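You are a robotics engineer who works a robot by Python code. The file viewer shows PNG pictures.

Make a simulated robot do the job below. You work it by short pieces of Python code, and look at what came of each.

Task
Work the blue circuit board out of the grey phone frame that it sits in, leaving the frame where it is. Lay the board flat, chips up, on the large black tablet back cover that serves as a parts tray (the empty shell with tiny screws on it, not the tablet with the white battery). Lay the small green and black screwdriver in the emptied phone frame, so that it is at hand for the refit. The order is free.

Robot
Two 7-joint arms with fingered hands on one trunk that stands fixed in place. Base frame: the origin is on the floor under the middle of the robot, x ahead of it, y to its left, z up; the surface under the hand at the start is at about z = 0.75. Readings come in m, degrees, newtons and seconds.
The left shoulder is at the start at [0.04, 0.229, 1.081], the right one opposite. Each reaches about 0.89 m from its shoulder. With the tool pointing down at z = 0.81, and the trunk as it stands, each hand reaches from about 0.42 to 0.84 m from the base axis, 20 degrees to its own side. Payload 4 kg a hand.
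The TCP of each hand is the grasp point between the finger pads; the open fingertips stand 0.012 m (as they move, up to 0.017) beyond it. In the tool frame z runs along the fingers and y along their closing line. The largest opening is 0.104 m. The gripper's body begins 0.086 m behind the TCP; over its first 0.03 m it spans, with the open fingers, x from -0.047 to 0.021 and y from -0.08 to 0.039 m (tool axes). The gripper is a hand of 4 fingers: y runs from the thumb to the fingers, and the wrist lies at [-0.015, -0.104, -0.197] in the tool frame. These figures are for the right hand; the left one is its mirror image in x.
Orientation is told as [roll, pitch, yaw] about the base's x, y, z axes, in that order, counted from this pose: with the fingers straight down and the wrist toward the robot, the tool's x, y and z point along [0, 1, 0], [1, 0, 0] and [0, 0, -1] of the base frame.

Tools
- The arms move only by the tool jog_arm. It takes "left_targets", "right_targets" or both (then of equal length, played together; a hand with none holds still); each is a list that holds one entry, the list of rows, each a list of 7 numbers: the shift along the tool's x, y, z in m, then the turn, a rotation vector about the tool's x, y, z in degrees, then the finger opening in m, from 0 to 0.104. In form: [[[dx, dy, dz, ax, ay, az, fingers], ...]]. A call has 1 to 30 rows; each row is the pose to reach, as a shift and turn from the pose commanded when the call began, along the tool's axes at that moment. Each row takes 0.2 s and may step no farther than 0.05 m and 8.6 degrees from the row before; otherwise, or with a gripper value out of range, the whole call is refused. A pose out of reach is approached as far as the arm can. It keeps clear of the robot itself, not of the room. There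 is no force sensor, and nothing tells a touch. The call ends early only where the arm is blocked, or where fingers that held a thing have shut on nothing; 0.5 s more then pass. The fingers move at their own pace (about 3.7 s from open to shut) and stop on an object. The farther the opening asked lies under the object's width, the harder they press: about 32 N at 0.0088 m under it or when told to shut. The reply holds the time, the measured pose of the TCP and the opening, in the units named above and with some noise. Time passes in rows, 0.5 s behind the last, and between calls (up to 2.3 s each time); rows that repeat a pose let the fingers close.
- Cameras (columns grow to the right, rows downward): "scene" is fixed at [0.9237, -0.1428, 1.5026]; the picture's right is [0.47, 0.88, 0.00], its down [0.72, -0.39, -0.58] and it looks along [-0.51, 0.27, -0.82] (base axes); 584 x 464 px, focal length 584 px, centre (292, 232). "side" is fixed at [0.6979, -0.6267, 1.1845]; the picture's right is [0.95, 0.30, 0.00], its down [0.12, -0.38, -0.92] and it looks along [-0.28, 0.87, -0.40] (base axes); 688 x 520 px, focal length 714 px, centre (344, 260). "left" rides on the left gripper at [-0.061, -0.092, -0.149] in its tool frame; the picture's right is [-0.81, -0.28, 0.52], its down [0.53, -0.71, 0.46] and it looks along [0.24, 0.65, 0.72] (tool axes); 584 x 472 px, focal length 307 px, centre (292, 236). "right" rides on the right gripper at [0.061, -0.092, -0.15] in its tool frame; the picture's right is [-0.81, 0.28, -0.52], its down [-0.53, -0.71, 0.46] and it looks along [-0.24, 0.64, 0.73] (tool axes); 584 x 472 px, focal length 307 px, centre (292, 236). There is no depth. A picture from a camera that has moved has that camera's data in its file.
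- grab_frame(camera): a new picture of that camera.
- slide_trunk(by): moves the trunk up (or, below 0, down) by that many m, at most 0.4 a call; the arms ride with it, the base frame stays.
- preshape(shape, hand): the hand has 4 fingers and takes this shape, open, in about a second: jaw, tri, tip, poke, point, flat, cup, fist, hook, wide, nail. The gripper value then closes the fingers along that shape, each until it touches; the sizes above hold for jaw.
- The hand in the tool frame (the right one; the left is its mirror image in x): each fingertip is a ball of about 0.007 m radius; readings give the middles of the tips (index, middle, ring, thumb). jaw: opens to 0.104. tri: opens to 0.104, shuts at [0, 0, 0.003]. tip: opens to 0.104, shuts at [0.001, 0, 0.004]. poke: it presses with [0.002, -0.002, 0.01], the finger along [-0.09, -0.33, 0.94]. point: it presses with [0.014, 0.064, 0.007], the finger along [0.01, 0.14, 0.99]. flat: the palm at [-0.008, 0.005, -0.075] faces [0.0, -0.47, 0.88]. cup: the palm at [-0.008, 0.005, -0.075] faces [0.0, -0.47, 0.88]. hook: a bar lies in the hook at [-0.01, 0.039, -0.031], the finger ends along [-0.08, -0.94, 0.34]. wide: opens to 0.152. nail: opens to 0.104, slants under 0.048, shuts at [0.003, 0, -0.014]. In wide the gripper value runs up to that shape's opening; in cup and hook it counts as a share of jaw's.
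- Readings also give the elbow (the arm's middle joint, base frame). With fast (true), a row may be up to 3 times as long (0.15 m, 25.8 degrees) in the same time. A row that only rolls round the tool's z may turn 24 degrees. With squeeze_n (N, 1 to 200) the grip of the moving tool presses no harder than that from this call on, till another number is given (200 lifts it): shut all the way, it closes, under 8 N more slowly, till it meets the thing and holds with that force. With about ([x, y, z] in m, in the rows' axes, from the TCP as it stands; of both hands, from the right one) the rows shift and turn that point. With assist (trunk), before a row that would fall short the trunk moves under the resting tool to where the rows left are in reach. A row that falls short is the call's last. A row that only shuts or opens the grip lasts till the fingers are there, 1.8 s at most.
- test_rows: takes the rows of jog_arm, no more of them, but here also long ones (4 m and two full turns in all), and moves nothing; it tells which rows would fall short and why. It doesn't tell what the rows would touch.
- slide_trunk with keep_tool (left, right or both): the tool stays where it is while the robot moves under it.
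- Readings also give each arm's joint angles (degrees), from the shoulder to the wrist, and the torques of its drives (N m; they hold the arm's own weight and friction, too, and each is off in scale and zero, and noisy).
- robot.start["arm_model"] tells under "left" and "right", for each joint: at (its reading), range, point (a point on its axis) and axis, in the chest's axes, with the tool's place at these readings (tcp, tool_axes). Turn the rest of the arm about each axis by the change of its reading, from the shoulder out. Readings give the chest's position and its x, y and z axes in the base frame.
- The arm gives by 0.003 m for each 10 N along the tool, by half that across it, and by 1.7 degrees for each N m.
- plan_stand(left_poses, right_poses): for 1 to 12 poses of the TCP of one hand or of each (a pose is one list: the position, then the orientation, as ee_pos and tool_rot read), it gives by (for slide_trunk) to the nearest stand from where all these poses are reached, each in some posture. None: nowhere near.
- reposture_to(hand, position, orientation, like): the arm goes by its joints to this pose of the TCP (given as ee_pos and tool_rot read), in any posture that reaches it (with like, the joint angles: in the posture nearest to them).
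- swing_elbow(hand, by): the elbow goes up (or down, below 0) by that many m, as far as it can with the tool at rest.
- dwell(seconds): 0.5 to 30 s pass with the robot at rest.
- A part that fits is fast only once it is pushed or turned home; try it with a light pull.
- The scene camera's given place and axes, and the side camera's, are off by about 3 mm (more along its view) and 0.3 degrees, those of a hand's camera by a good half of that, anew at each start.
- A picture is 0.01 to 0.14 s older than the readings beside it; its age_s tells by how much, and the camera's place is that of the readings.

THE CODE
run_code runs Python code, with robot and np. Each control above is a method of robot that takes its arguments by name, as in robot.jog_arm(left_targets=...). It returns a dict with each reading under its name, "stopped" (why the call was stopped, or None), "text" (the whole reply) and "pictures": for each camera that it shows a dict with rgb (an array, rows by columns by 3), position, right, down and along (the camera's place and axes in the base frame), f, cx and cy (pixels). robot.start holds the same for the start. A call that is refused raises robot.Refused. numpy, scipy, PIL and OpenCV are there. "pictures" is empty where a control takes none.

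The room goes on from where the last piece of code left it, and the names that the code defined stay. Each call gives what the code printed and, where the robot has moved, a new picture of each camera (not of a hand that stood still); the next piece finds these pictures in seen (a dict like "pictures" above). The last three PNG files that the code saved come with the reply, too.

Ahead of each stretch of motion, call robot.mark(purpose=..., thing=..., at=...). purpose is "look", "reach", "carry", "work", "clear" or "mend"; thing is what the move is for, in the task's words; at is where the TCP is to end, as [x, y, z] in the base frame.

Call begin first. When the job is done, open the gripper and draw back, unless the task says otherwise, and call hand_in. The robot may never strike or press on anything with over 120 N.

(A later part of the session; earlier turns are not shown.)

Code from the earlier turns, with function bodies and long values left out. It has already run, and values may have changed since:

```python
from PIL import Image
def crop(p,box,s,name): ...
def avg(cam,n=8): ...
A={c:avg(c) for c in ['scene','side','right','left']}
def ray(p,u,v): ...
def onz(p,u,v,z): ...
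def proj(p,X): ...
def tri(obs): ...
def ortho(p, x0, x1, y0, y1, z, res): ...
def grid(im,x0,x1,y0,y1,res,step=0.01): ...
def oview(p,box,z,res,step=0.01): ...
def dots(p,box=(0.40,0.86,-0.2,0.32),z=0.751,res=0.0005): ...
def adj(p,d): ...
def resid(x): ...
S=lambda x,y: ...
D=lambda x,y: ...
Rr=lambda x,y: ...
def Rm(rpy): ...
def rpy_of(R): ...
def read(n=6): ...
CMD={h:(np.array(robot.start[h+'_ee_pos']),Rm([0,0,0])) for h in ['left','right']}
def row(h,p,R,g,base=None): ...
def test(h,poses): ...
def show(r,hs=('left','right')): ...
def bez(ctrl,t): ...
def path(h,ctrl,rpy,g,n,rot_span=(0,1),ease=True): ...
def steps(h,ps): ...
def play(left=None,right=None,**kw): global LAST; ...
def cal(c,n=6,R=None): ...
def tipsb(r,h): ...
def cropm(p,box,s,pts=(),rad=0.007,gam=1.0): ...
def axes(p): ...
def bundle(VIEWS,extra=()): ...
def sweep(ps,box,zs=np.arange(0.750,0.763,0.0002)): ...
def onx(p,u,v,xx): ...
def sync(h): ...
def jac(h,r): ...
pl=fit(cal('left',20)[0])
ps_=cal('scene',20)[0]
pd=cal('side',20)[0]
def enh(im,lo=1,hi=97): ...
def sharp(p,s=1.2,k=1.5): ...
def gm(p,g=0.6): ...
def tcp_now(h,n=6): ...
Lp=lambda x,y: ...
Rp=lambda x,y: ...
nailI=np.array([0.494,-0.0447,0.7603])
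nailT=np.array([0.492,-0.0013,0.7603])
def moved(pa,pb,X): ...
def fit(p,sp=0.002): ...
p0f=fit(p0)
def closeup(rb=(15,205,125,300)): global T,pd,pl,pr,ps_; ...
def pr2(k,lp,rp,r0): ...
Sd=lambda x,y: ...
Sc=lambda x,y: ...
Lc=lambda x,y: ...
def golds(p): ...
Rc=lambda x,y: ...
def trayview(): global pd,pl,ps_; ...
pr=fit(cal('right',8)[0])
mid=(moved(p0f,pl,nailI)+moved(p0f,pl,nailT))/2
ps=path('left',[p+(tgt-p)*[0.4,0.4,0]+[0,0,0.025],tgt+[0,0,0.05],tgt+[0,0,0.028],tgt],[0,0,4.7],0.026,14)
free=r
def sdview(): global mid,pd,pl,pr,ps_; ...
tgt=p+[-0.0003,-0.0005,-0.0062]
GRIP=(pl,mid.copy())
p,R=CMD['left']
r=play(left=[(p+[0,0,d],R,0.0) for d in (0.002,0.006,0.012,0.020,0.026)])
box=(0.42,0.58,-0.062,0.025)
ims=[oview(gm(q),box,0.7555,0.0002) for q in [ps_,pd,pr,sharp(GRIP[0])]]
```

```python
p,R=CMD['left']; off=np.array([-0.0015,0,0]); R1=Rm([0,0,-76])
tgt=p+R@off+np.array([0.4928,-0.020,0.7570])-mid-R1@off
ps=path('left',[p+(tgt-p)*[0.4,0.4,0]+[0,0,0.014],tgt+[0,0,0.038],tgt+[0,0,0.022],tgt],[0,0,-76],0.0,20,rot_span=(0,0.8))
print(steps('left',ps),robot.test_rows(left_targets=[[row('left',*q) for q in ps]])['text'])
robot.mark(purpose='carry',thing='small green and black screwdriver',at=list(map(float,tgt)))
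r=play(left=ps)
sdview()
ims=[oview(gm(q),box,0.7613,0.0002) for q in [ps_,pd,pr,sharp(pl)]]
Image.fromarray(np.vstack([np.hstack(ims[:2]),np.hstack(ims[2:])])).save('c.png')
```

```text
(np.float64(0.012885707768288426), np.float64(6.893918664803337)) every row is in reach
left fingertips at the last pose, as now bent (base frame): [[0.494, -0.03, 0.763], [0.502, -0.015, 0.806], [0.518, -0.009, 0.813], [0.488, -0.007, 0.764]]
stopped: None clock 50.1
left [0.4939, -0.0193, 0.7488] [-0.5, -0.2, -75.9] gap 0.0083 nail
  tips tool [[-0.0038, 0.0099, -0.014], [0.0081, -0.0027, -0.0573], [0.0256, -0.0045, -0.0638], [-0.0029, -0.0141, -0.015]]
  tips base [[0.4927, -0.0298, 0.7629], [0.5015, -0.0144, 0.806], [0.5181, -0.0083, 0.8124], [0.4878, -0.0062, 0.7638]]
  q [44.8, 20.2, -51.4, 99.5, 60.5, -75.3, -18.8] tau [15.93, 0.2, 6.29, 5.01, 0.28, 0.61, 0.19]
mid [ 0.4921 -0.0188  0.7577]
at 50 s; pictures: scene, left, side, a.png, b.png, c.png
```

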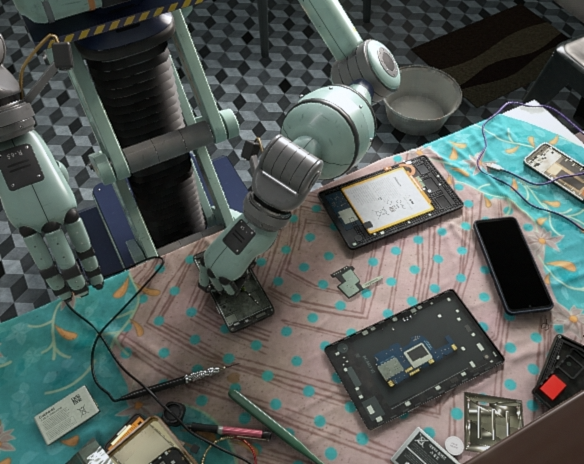

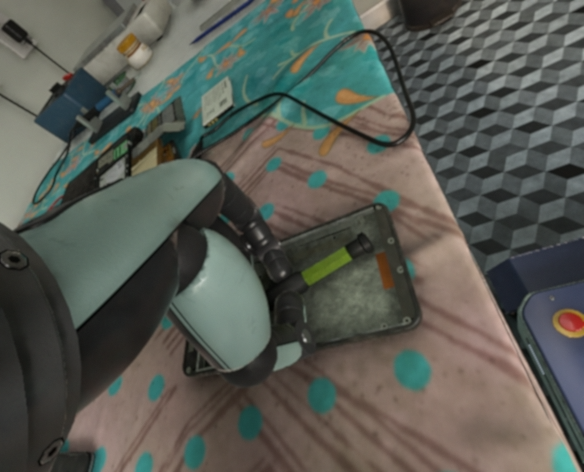

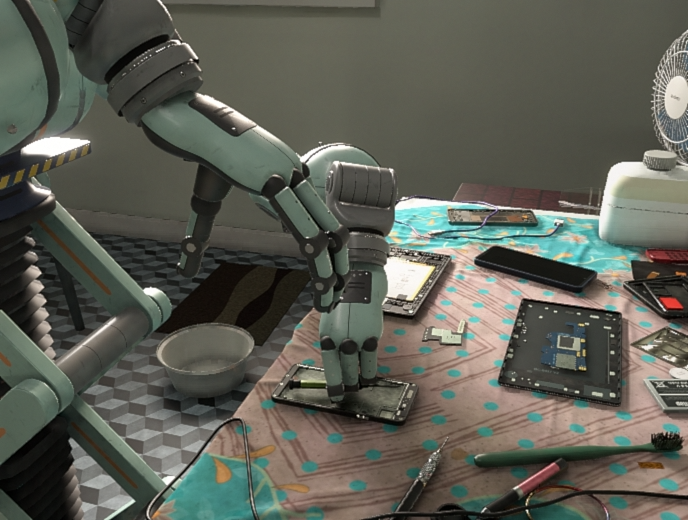

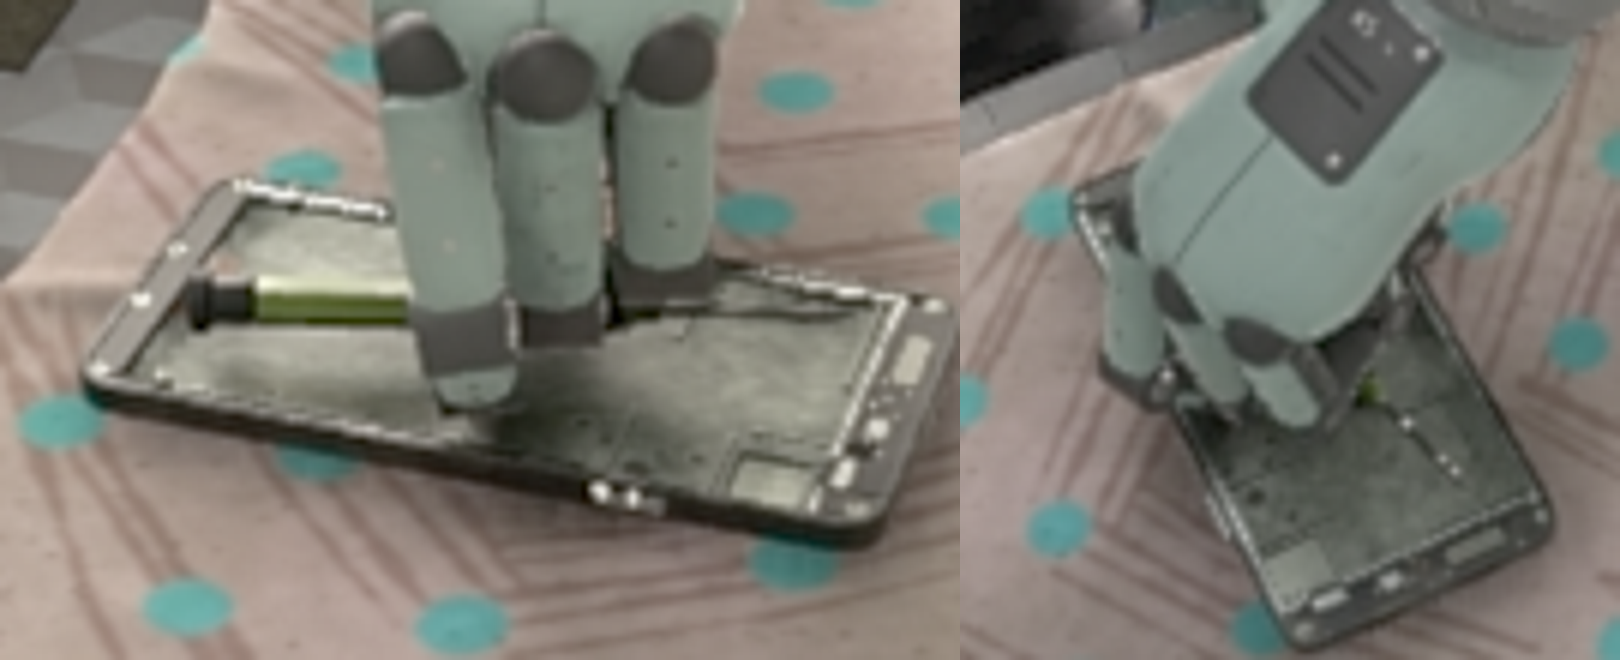

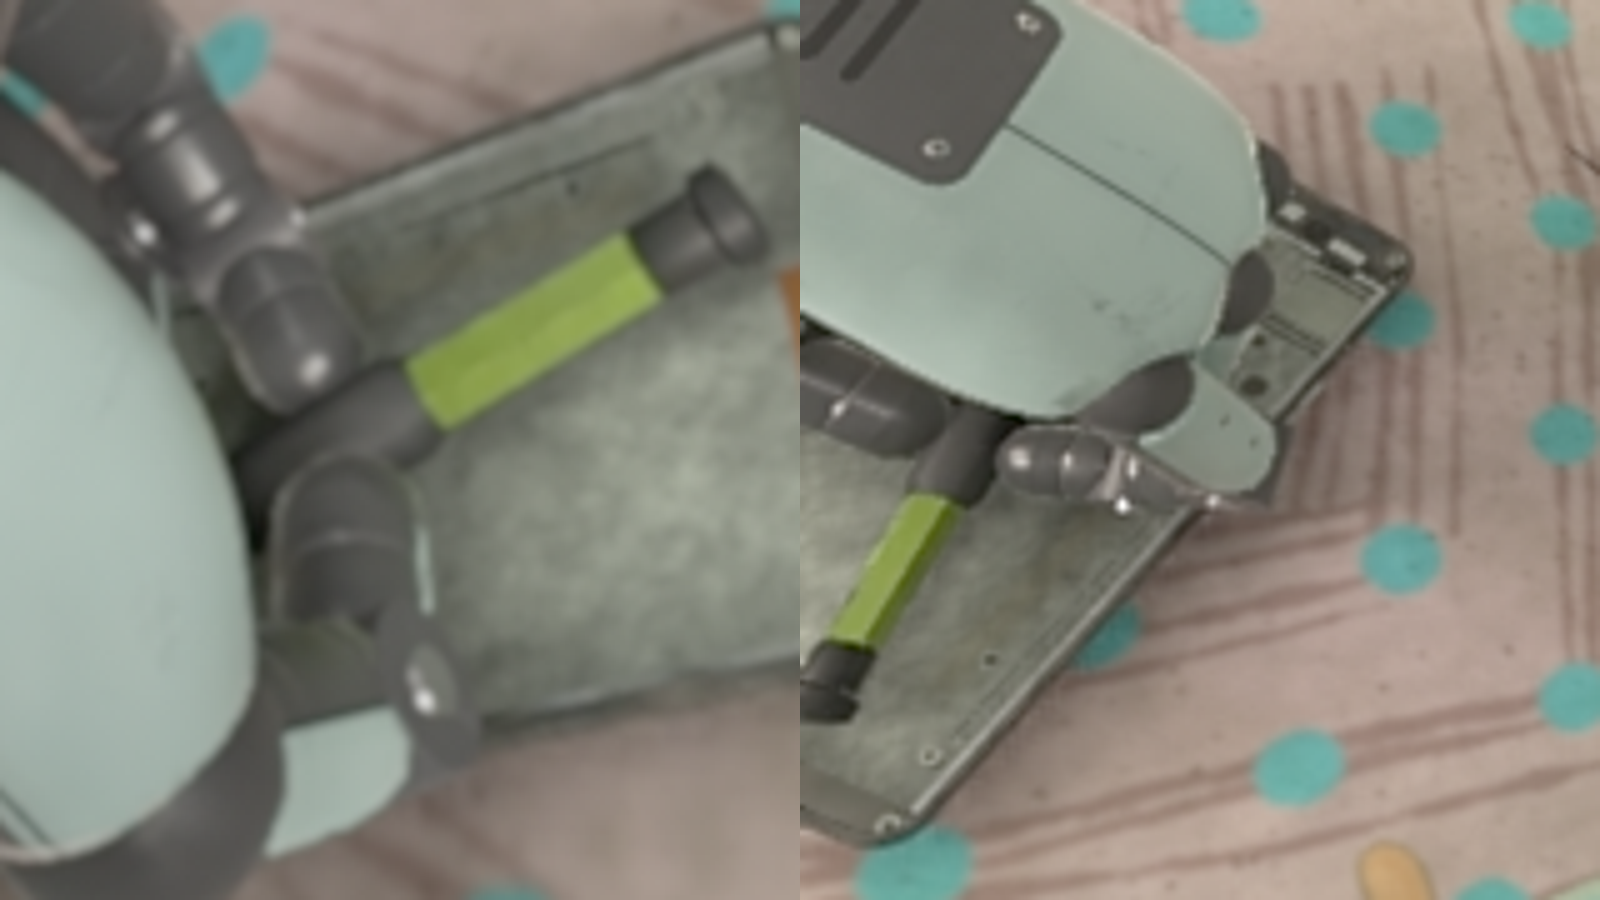

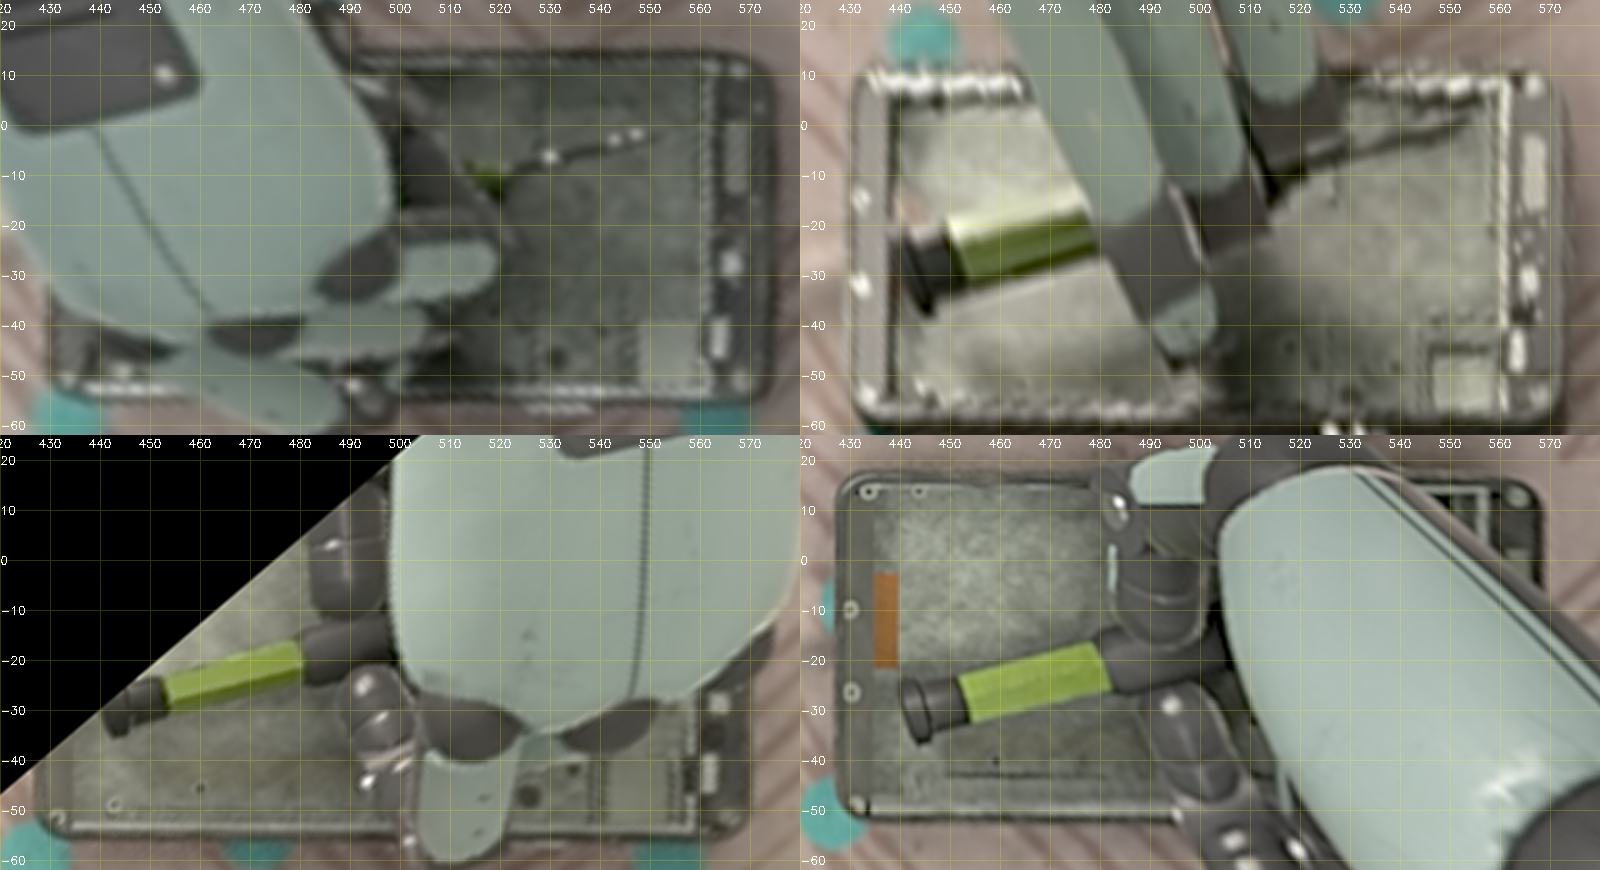

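```python
p,R=CMD['left']; q=p+[0,0,-0.0009]
robot.mark(purpose='clear',thing='small green and black screwdriver',at=[0.50,0.12,0.90])
ps=[(q,R,0.0),(q,R,0.022)]+[(q+[0,0,d],R,0.022) for d in (0.004,0.012,0.024)]
save=CMD['left']; CMD['left']=(ps[-1][0],R)
ps+=path('left',[ps[-1][0]+[0,0,0.08],[0.50,0.05,0.89],[0.50,0.12,0.90]],[0,0,-45],0.07,10)
CMD['left']=save
print(steps('left',ps))
r=play(left=ps)
pl=fit(cal('left',8)[0]); pd=cal('side',8)[0]; ps_=cal('scene',8)[0]; pr=fit(cal('right',8)[0])
ims=[oview(gm(q),box,0.7588,0.0002) for q in [ps_,pd,pr,sharp(pl)]]
Image.fromarray(np.vstack([np.hstack(ims[:2]),np.hstack(ims[2:])])).save('a.png')
Image.fromarray(np.hstack([cropm(A['scene'],(100,140,584,464),2),cropm(ps_,(100,140,584,464),2)])).save('b.png')
tb=(0.64,0.80,0.035,0.28)
Image.fromarray(np.hstack([oview(gm(q),tb,0.7565,0.0003,0.02) for q in (ps_,pd)])).save('c.png')
for n,a,b in [('A',(684,690),(457,621)),('D',(685,492),(698,488)),('E',(675,383),(835,403))]:
    print(n,tri([(pd,485+a[0]/7,270+a[1]/7),(ps_,315+b[0]/6,280+b[1]/6)]))
```

```text
(np.float64(0.026970124290085894), np.float64(4.198346218327605))
stopped: None clock 54.5
left [0.5007, 0.1193, 0.8966] [-0.2, 0.1, -44.9] gap 0.0705 nail
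  tips tool [[-0.0001, 0.0412, 0.0017], [0.0091, -0.0038, -0.047], [0.0258, -0.0072, -0.0556], [-0.0003, -0.0431, 0.0012]]
  tips base [[0.5298, 0.0901, 0.8948], [0.5046, 0.1285, 0.9436], [0.514, 0.1427, 0.9521], [0.47, 0.1495, 0.8955]]
  q [50.2, 36.0, -35.6, 120.0, 61.1, -91.4, 13.5] tau [15.86, 3.06, 6.13, 2.7, -0.05, 0.46, 0.23]
A (array([0.737 , 0.1017, 0.7575]), [0.1, 0.1])
D (array([0.7365, 0.1669, 0.7575]), [0.1, 0.1])
E (array([0.7343, 0.2067, 0.7573]), [0.1, 0.1])
at 55 s; pictures: scene, left, side, a.png, b.png, c.png
```

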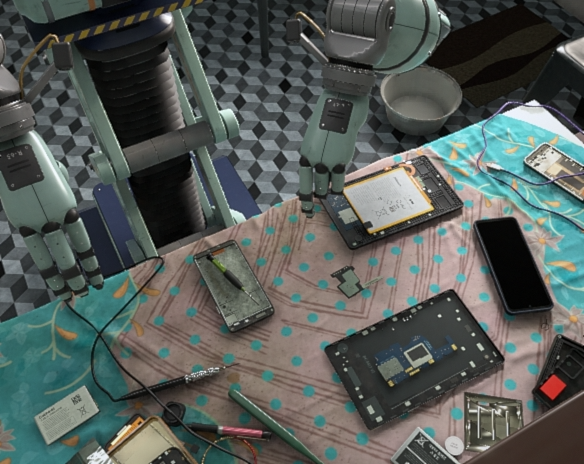

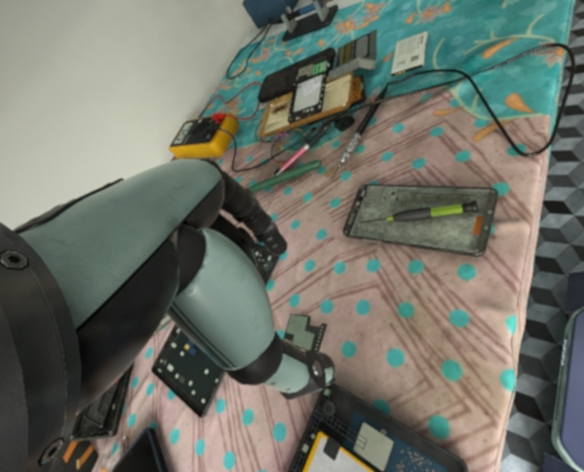

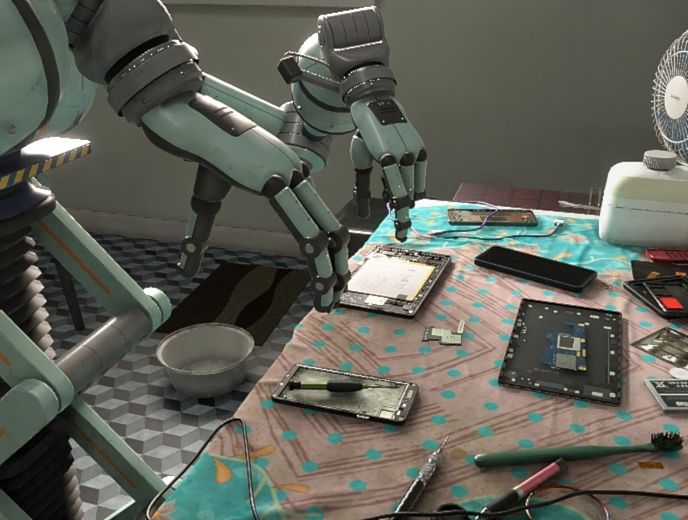

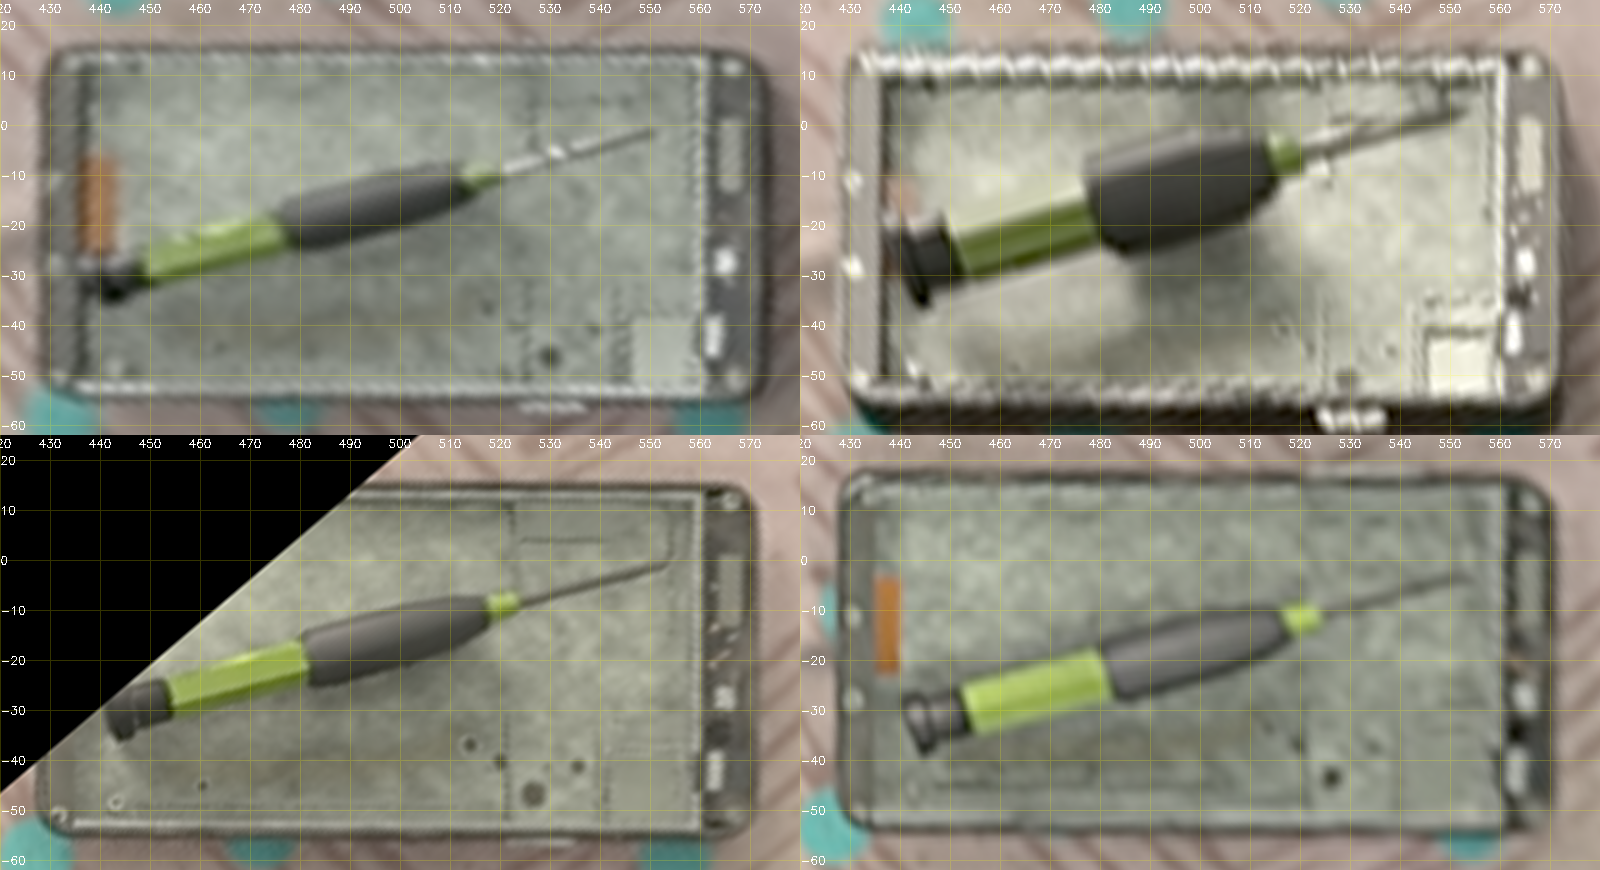

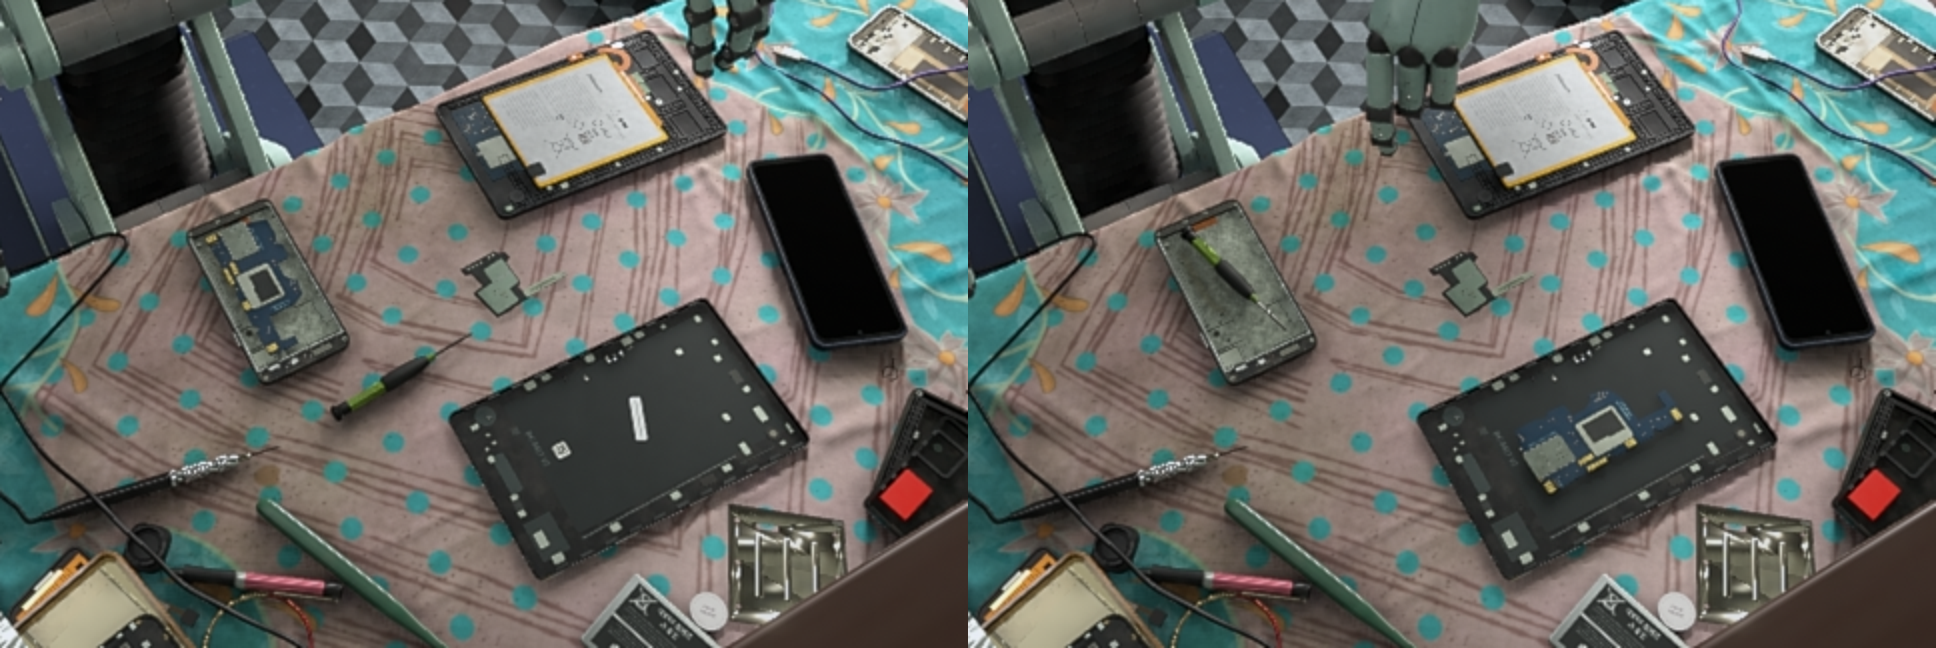

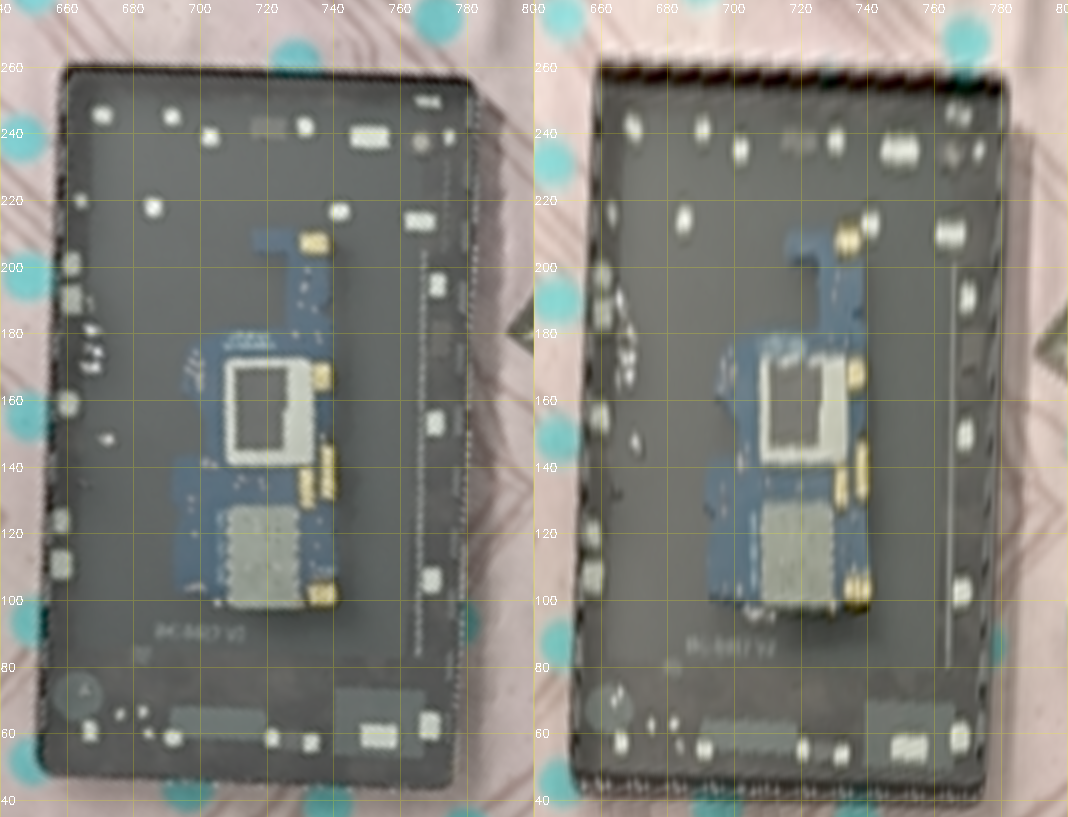

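Request:
hand_in()

```text
Handed in.
```

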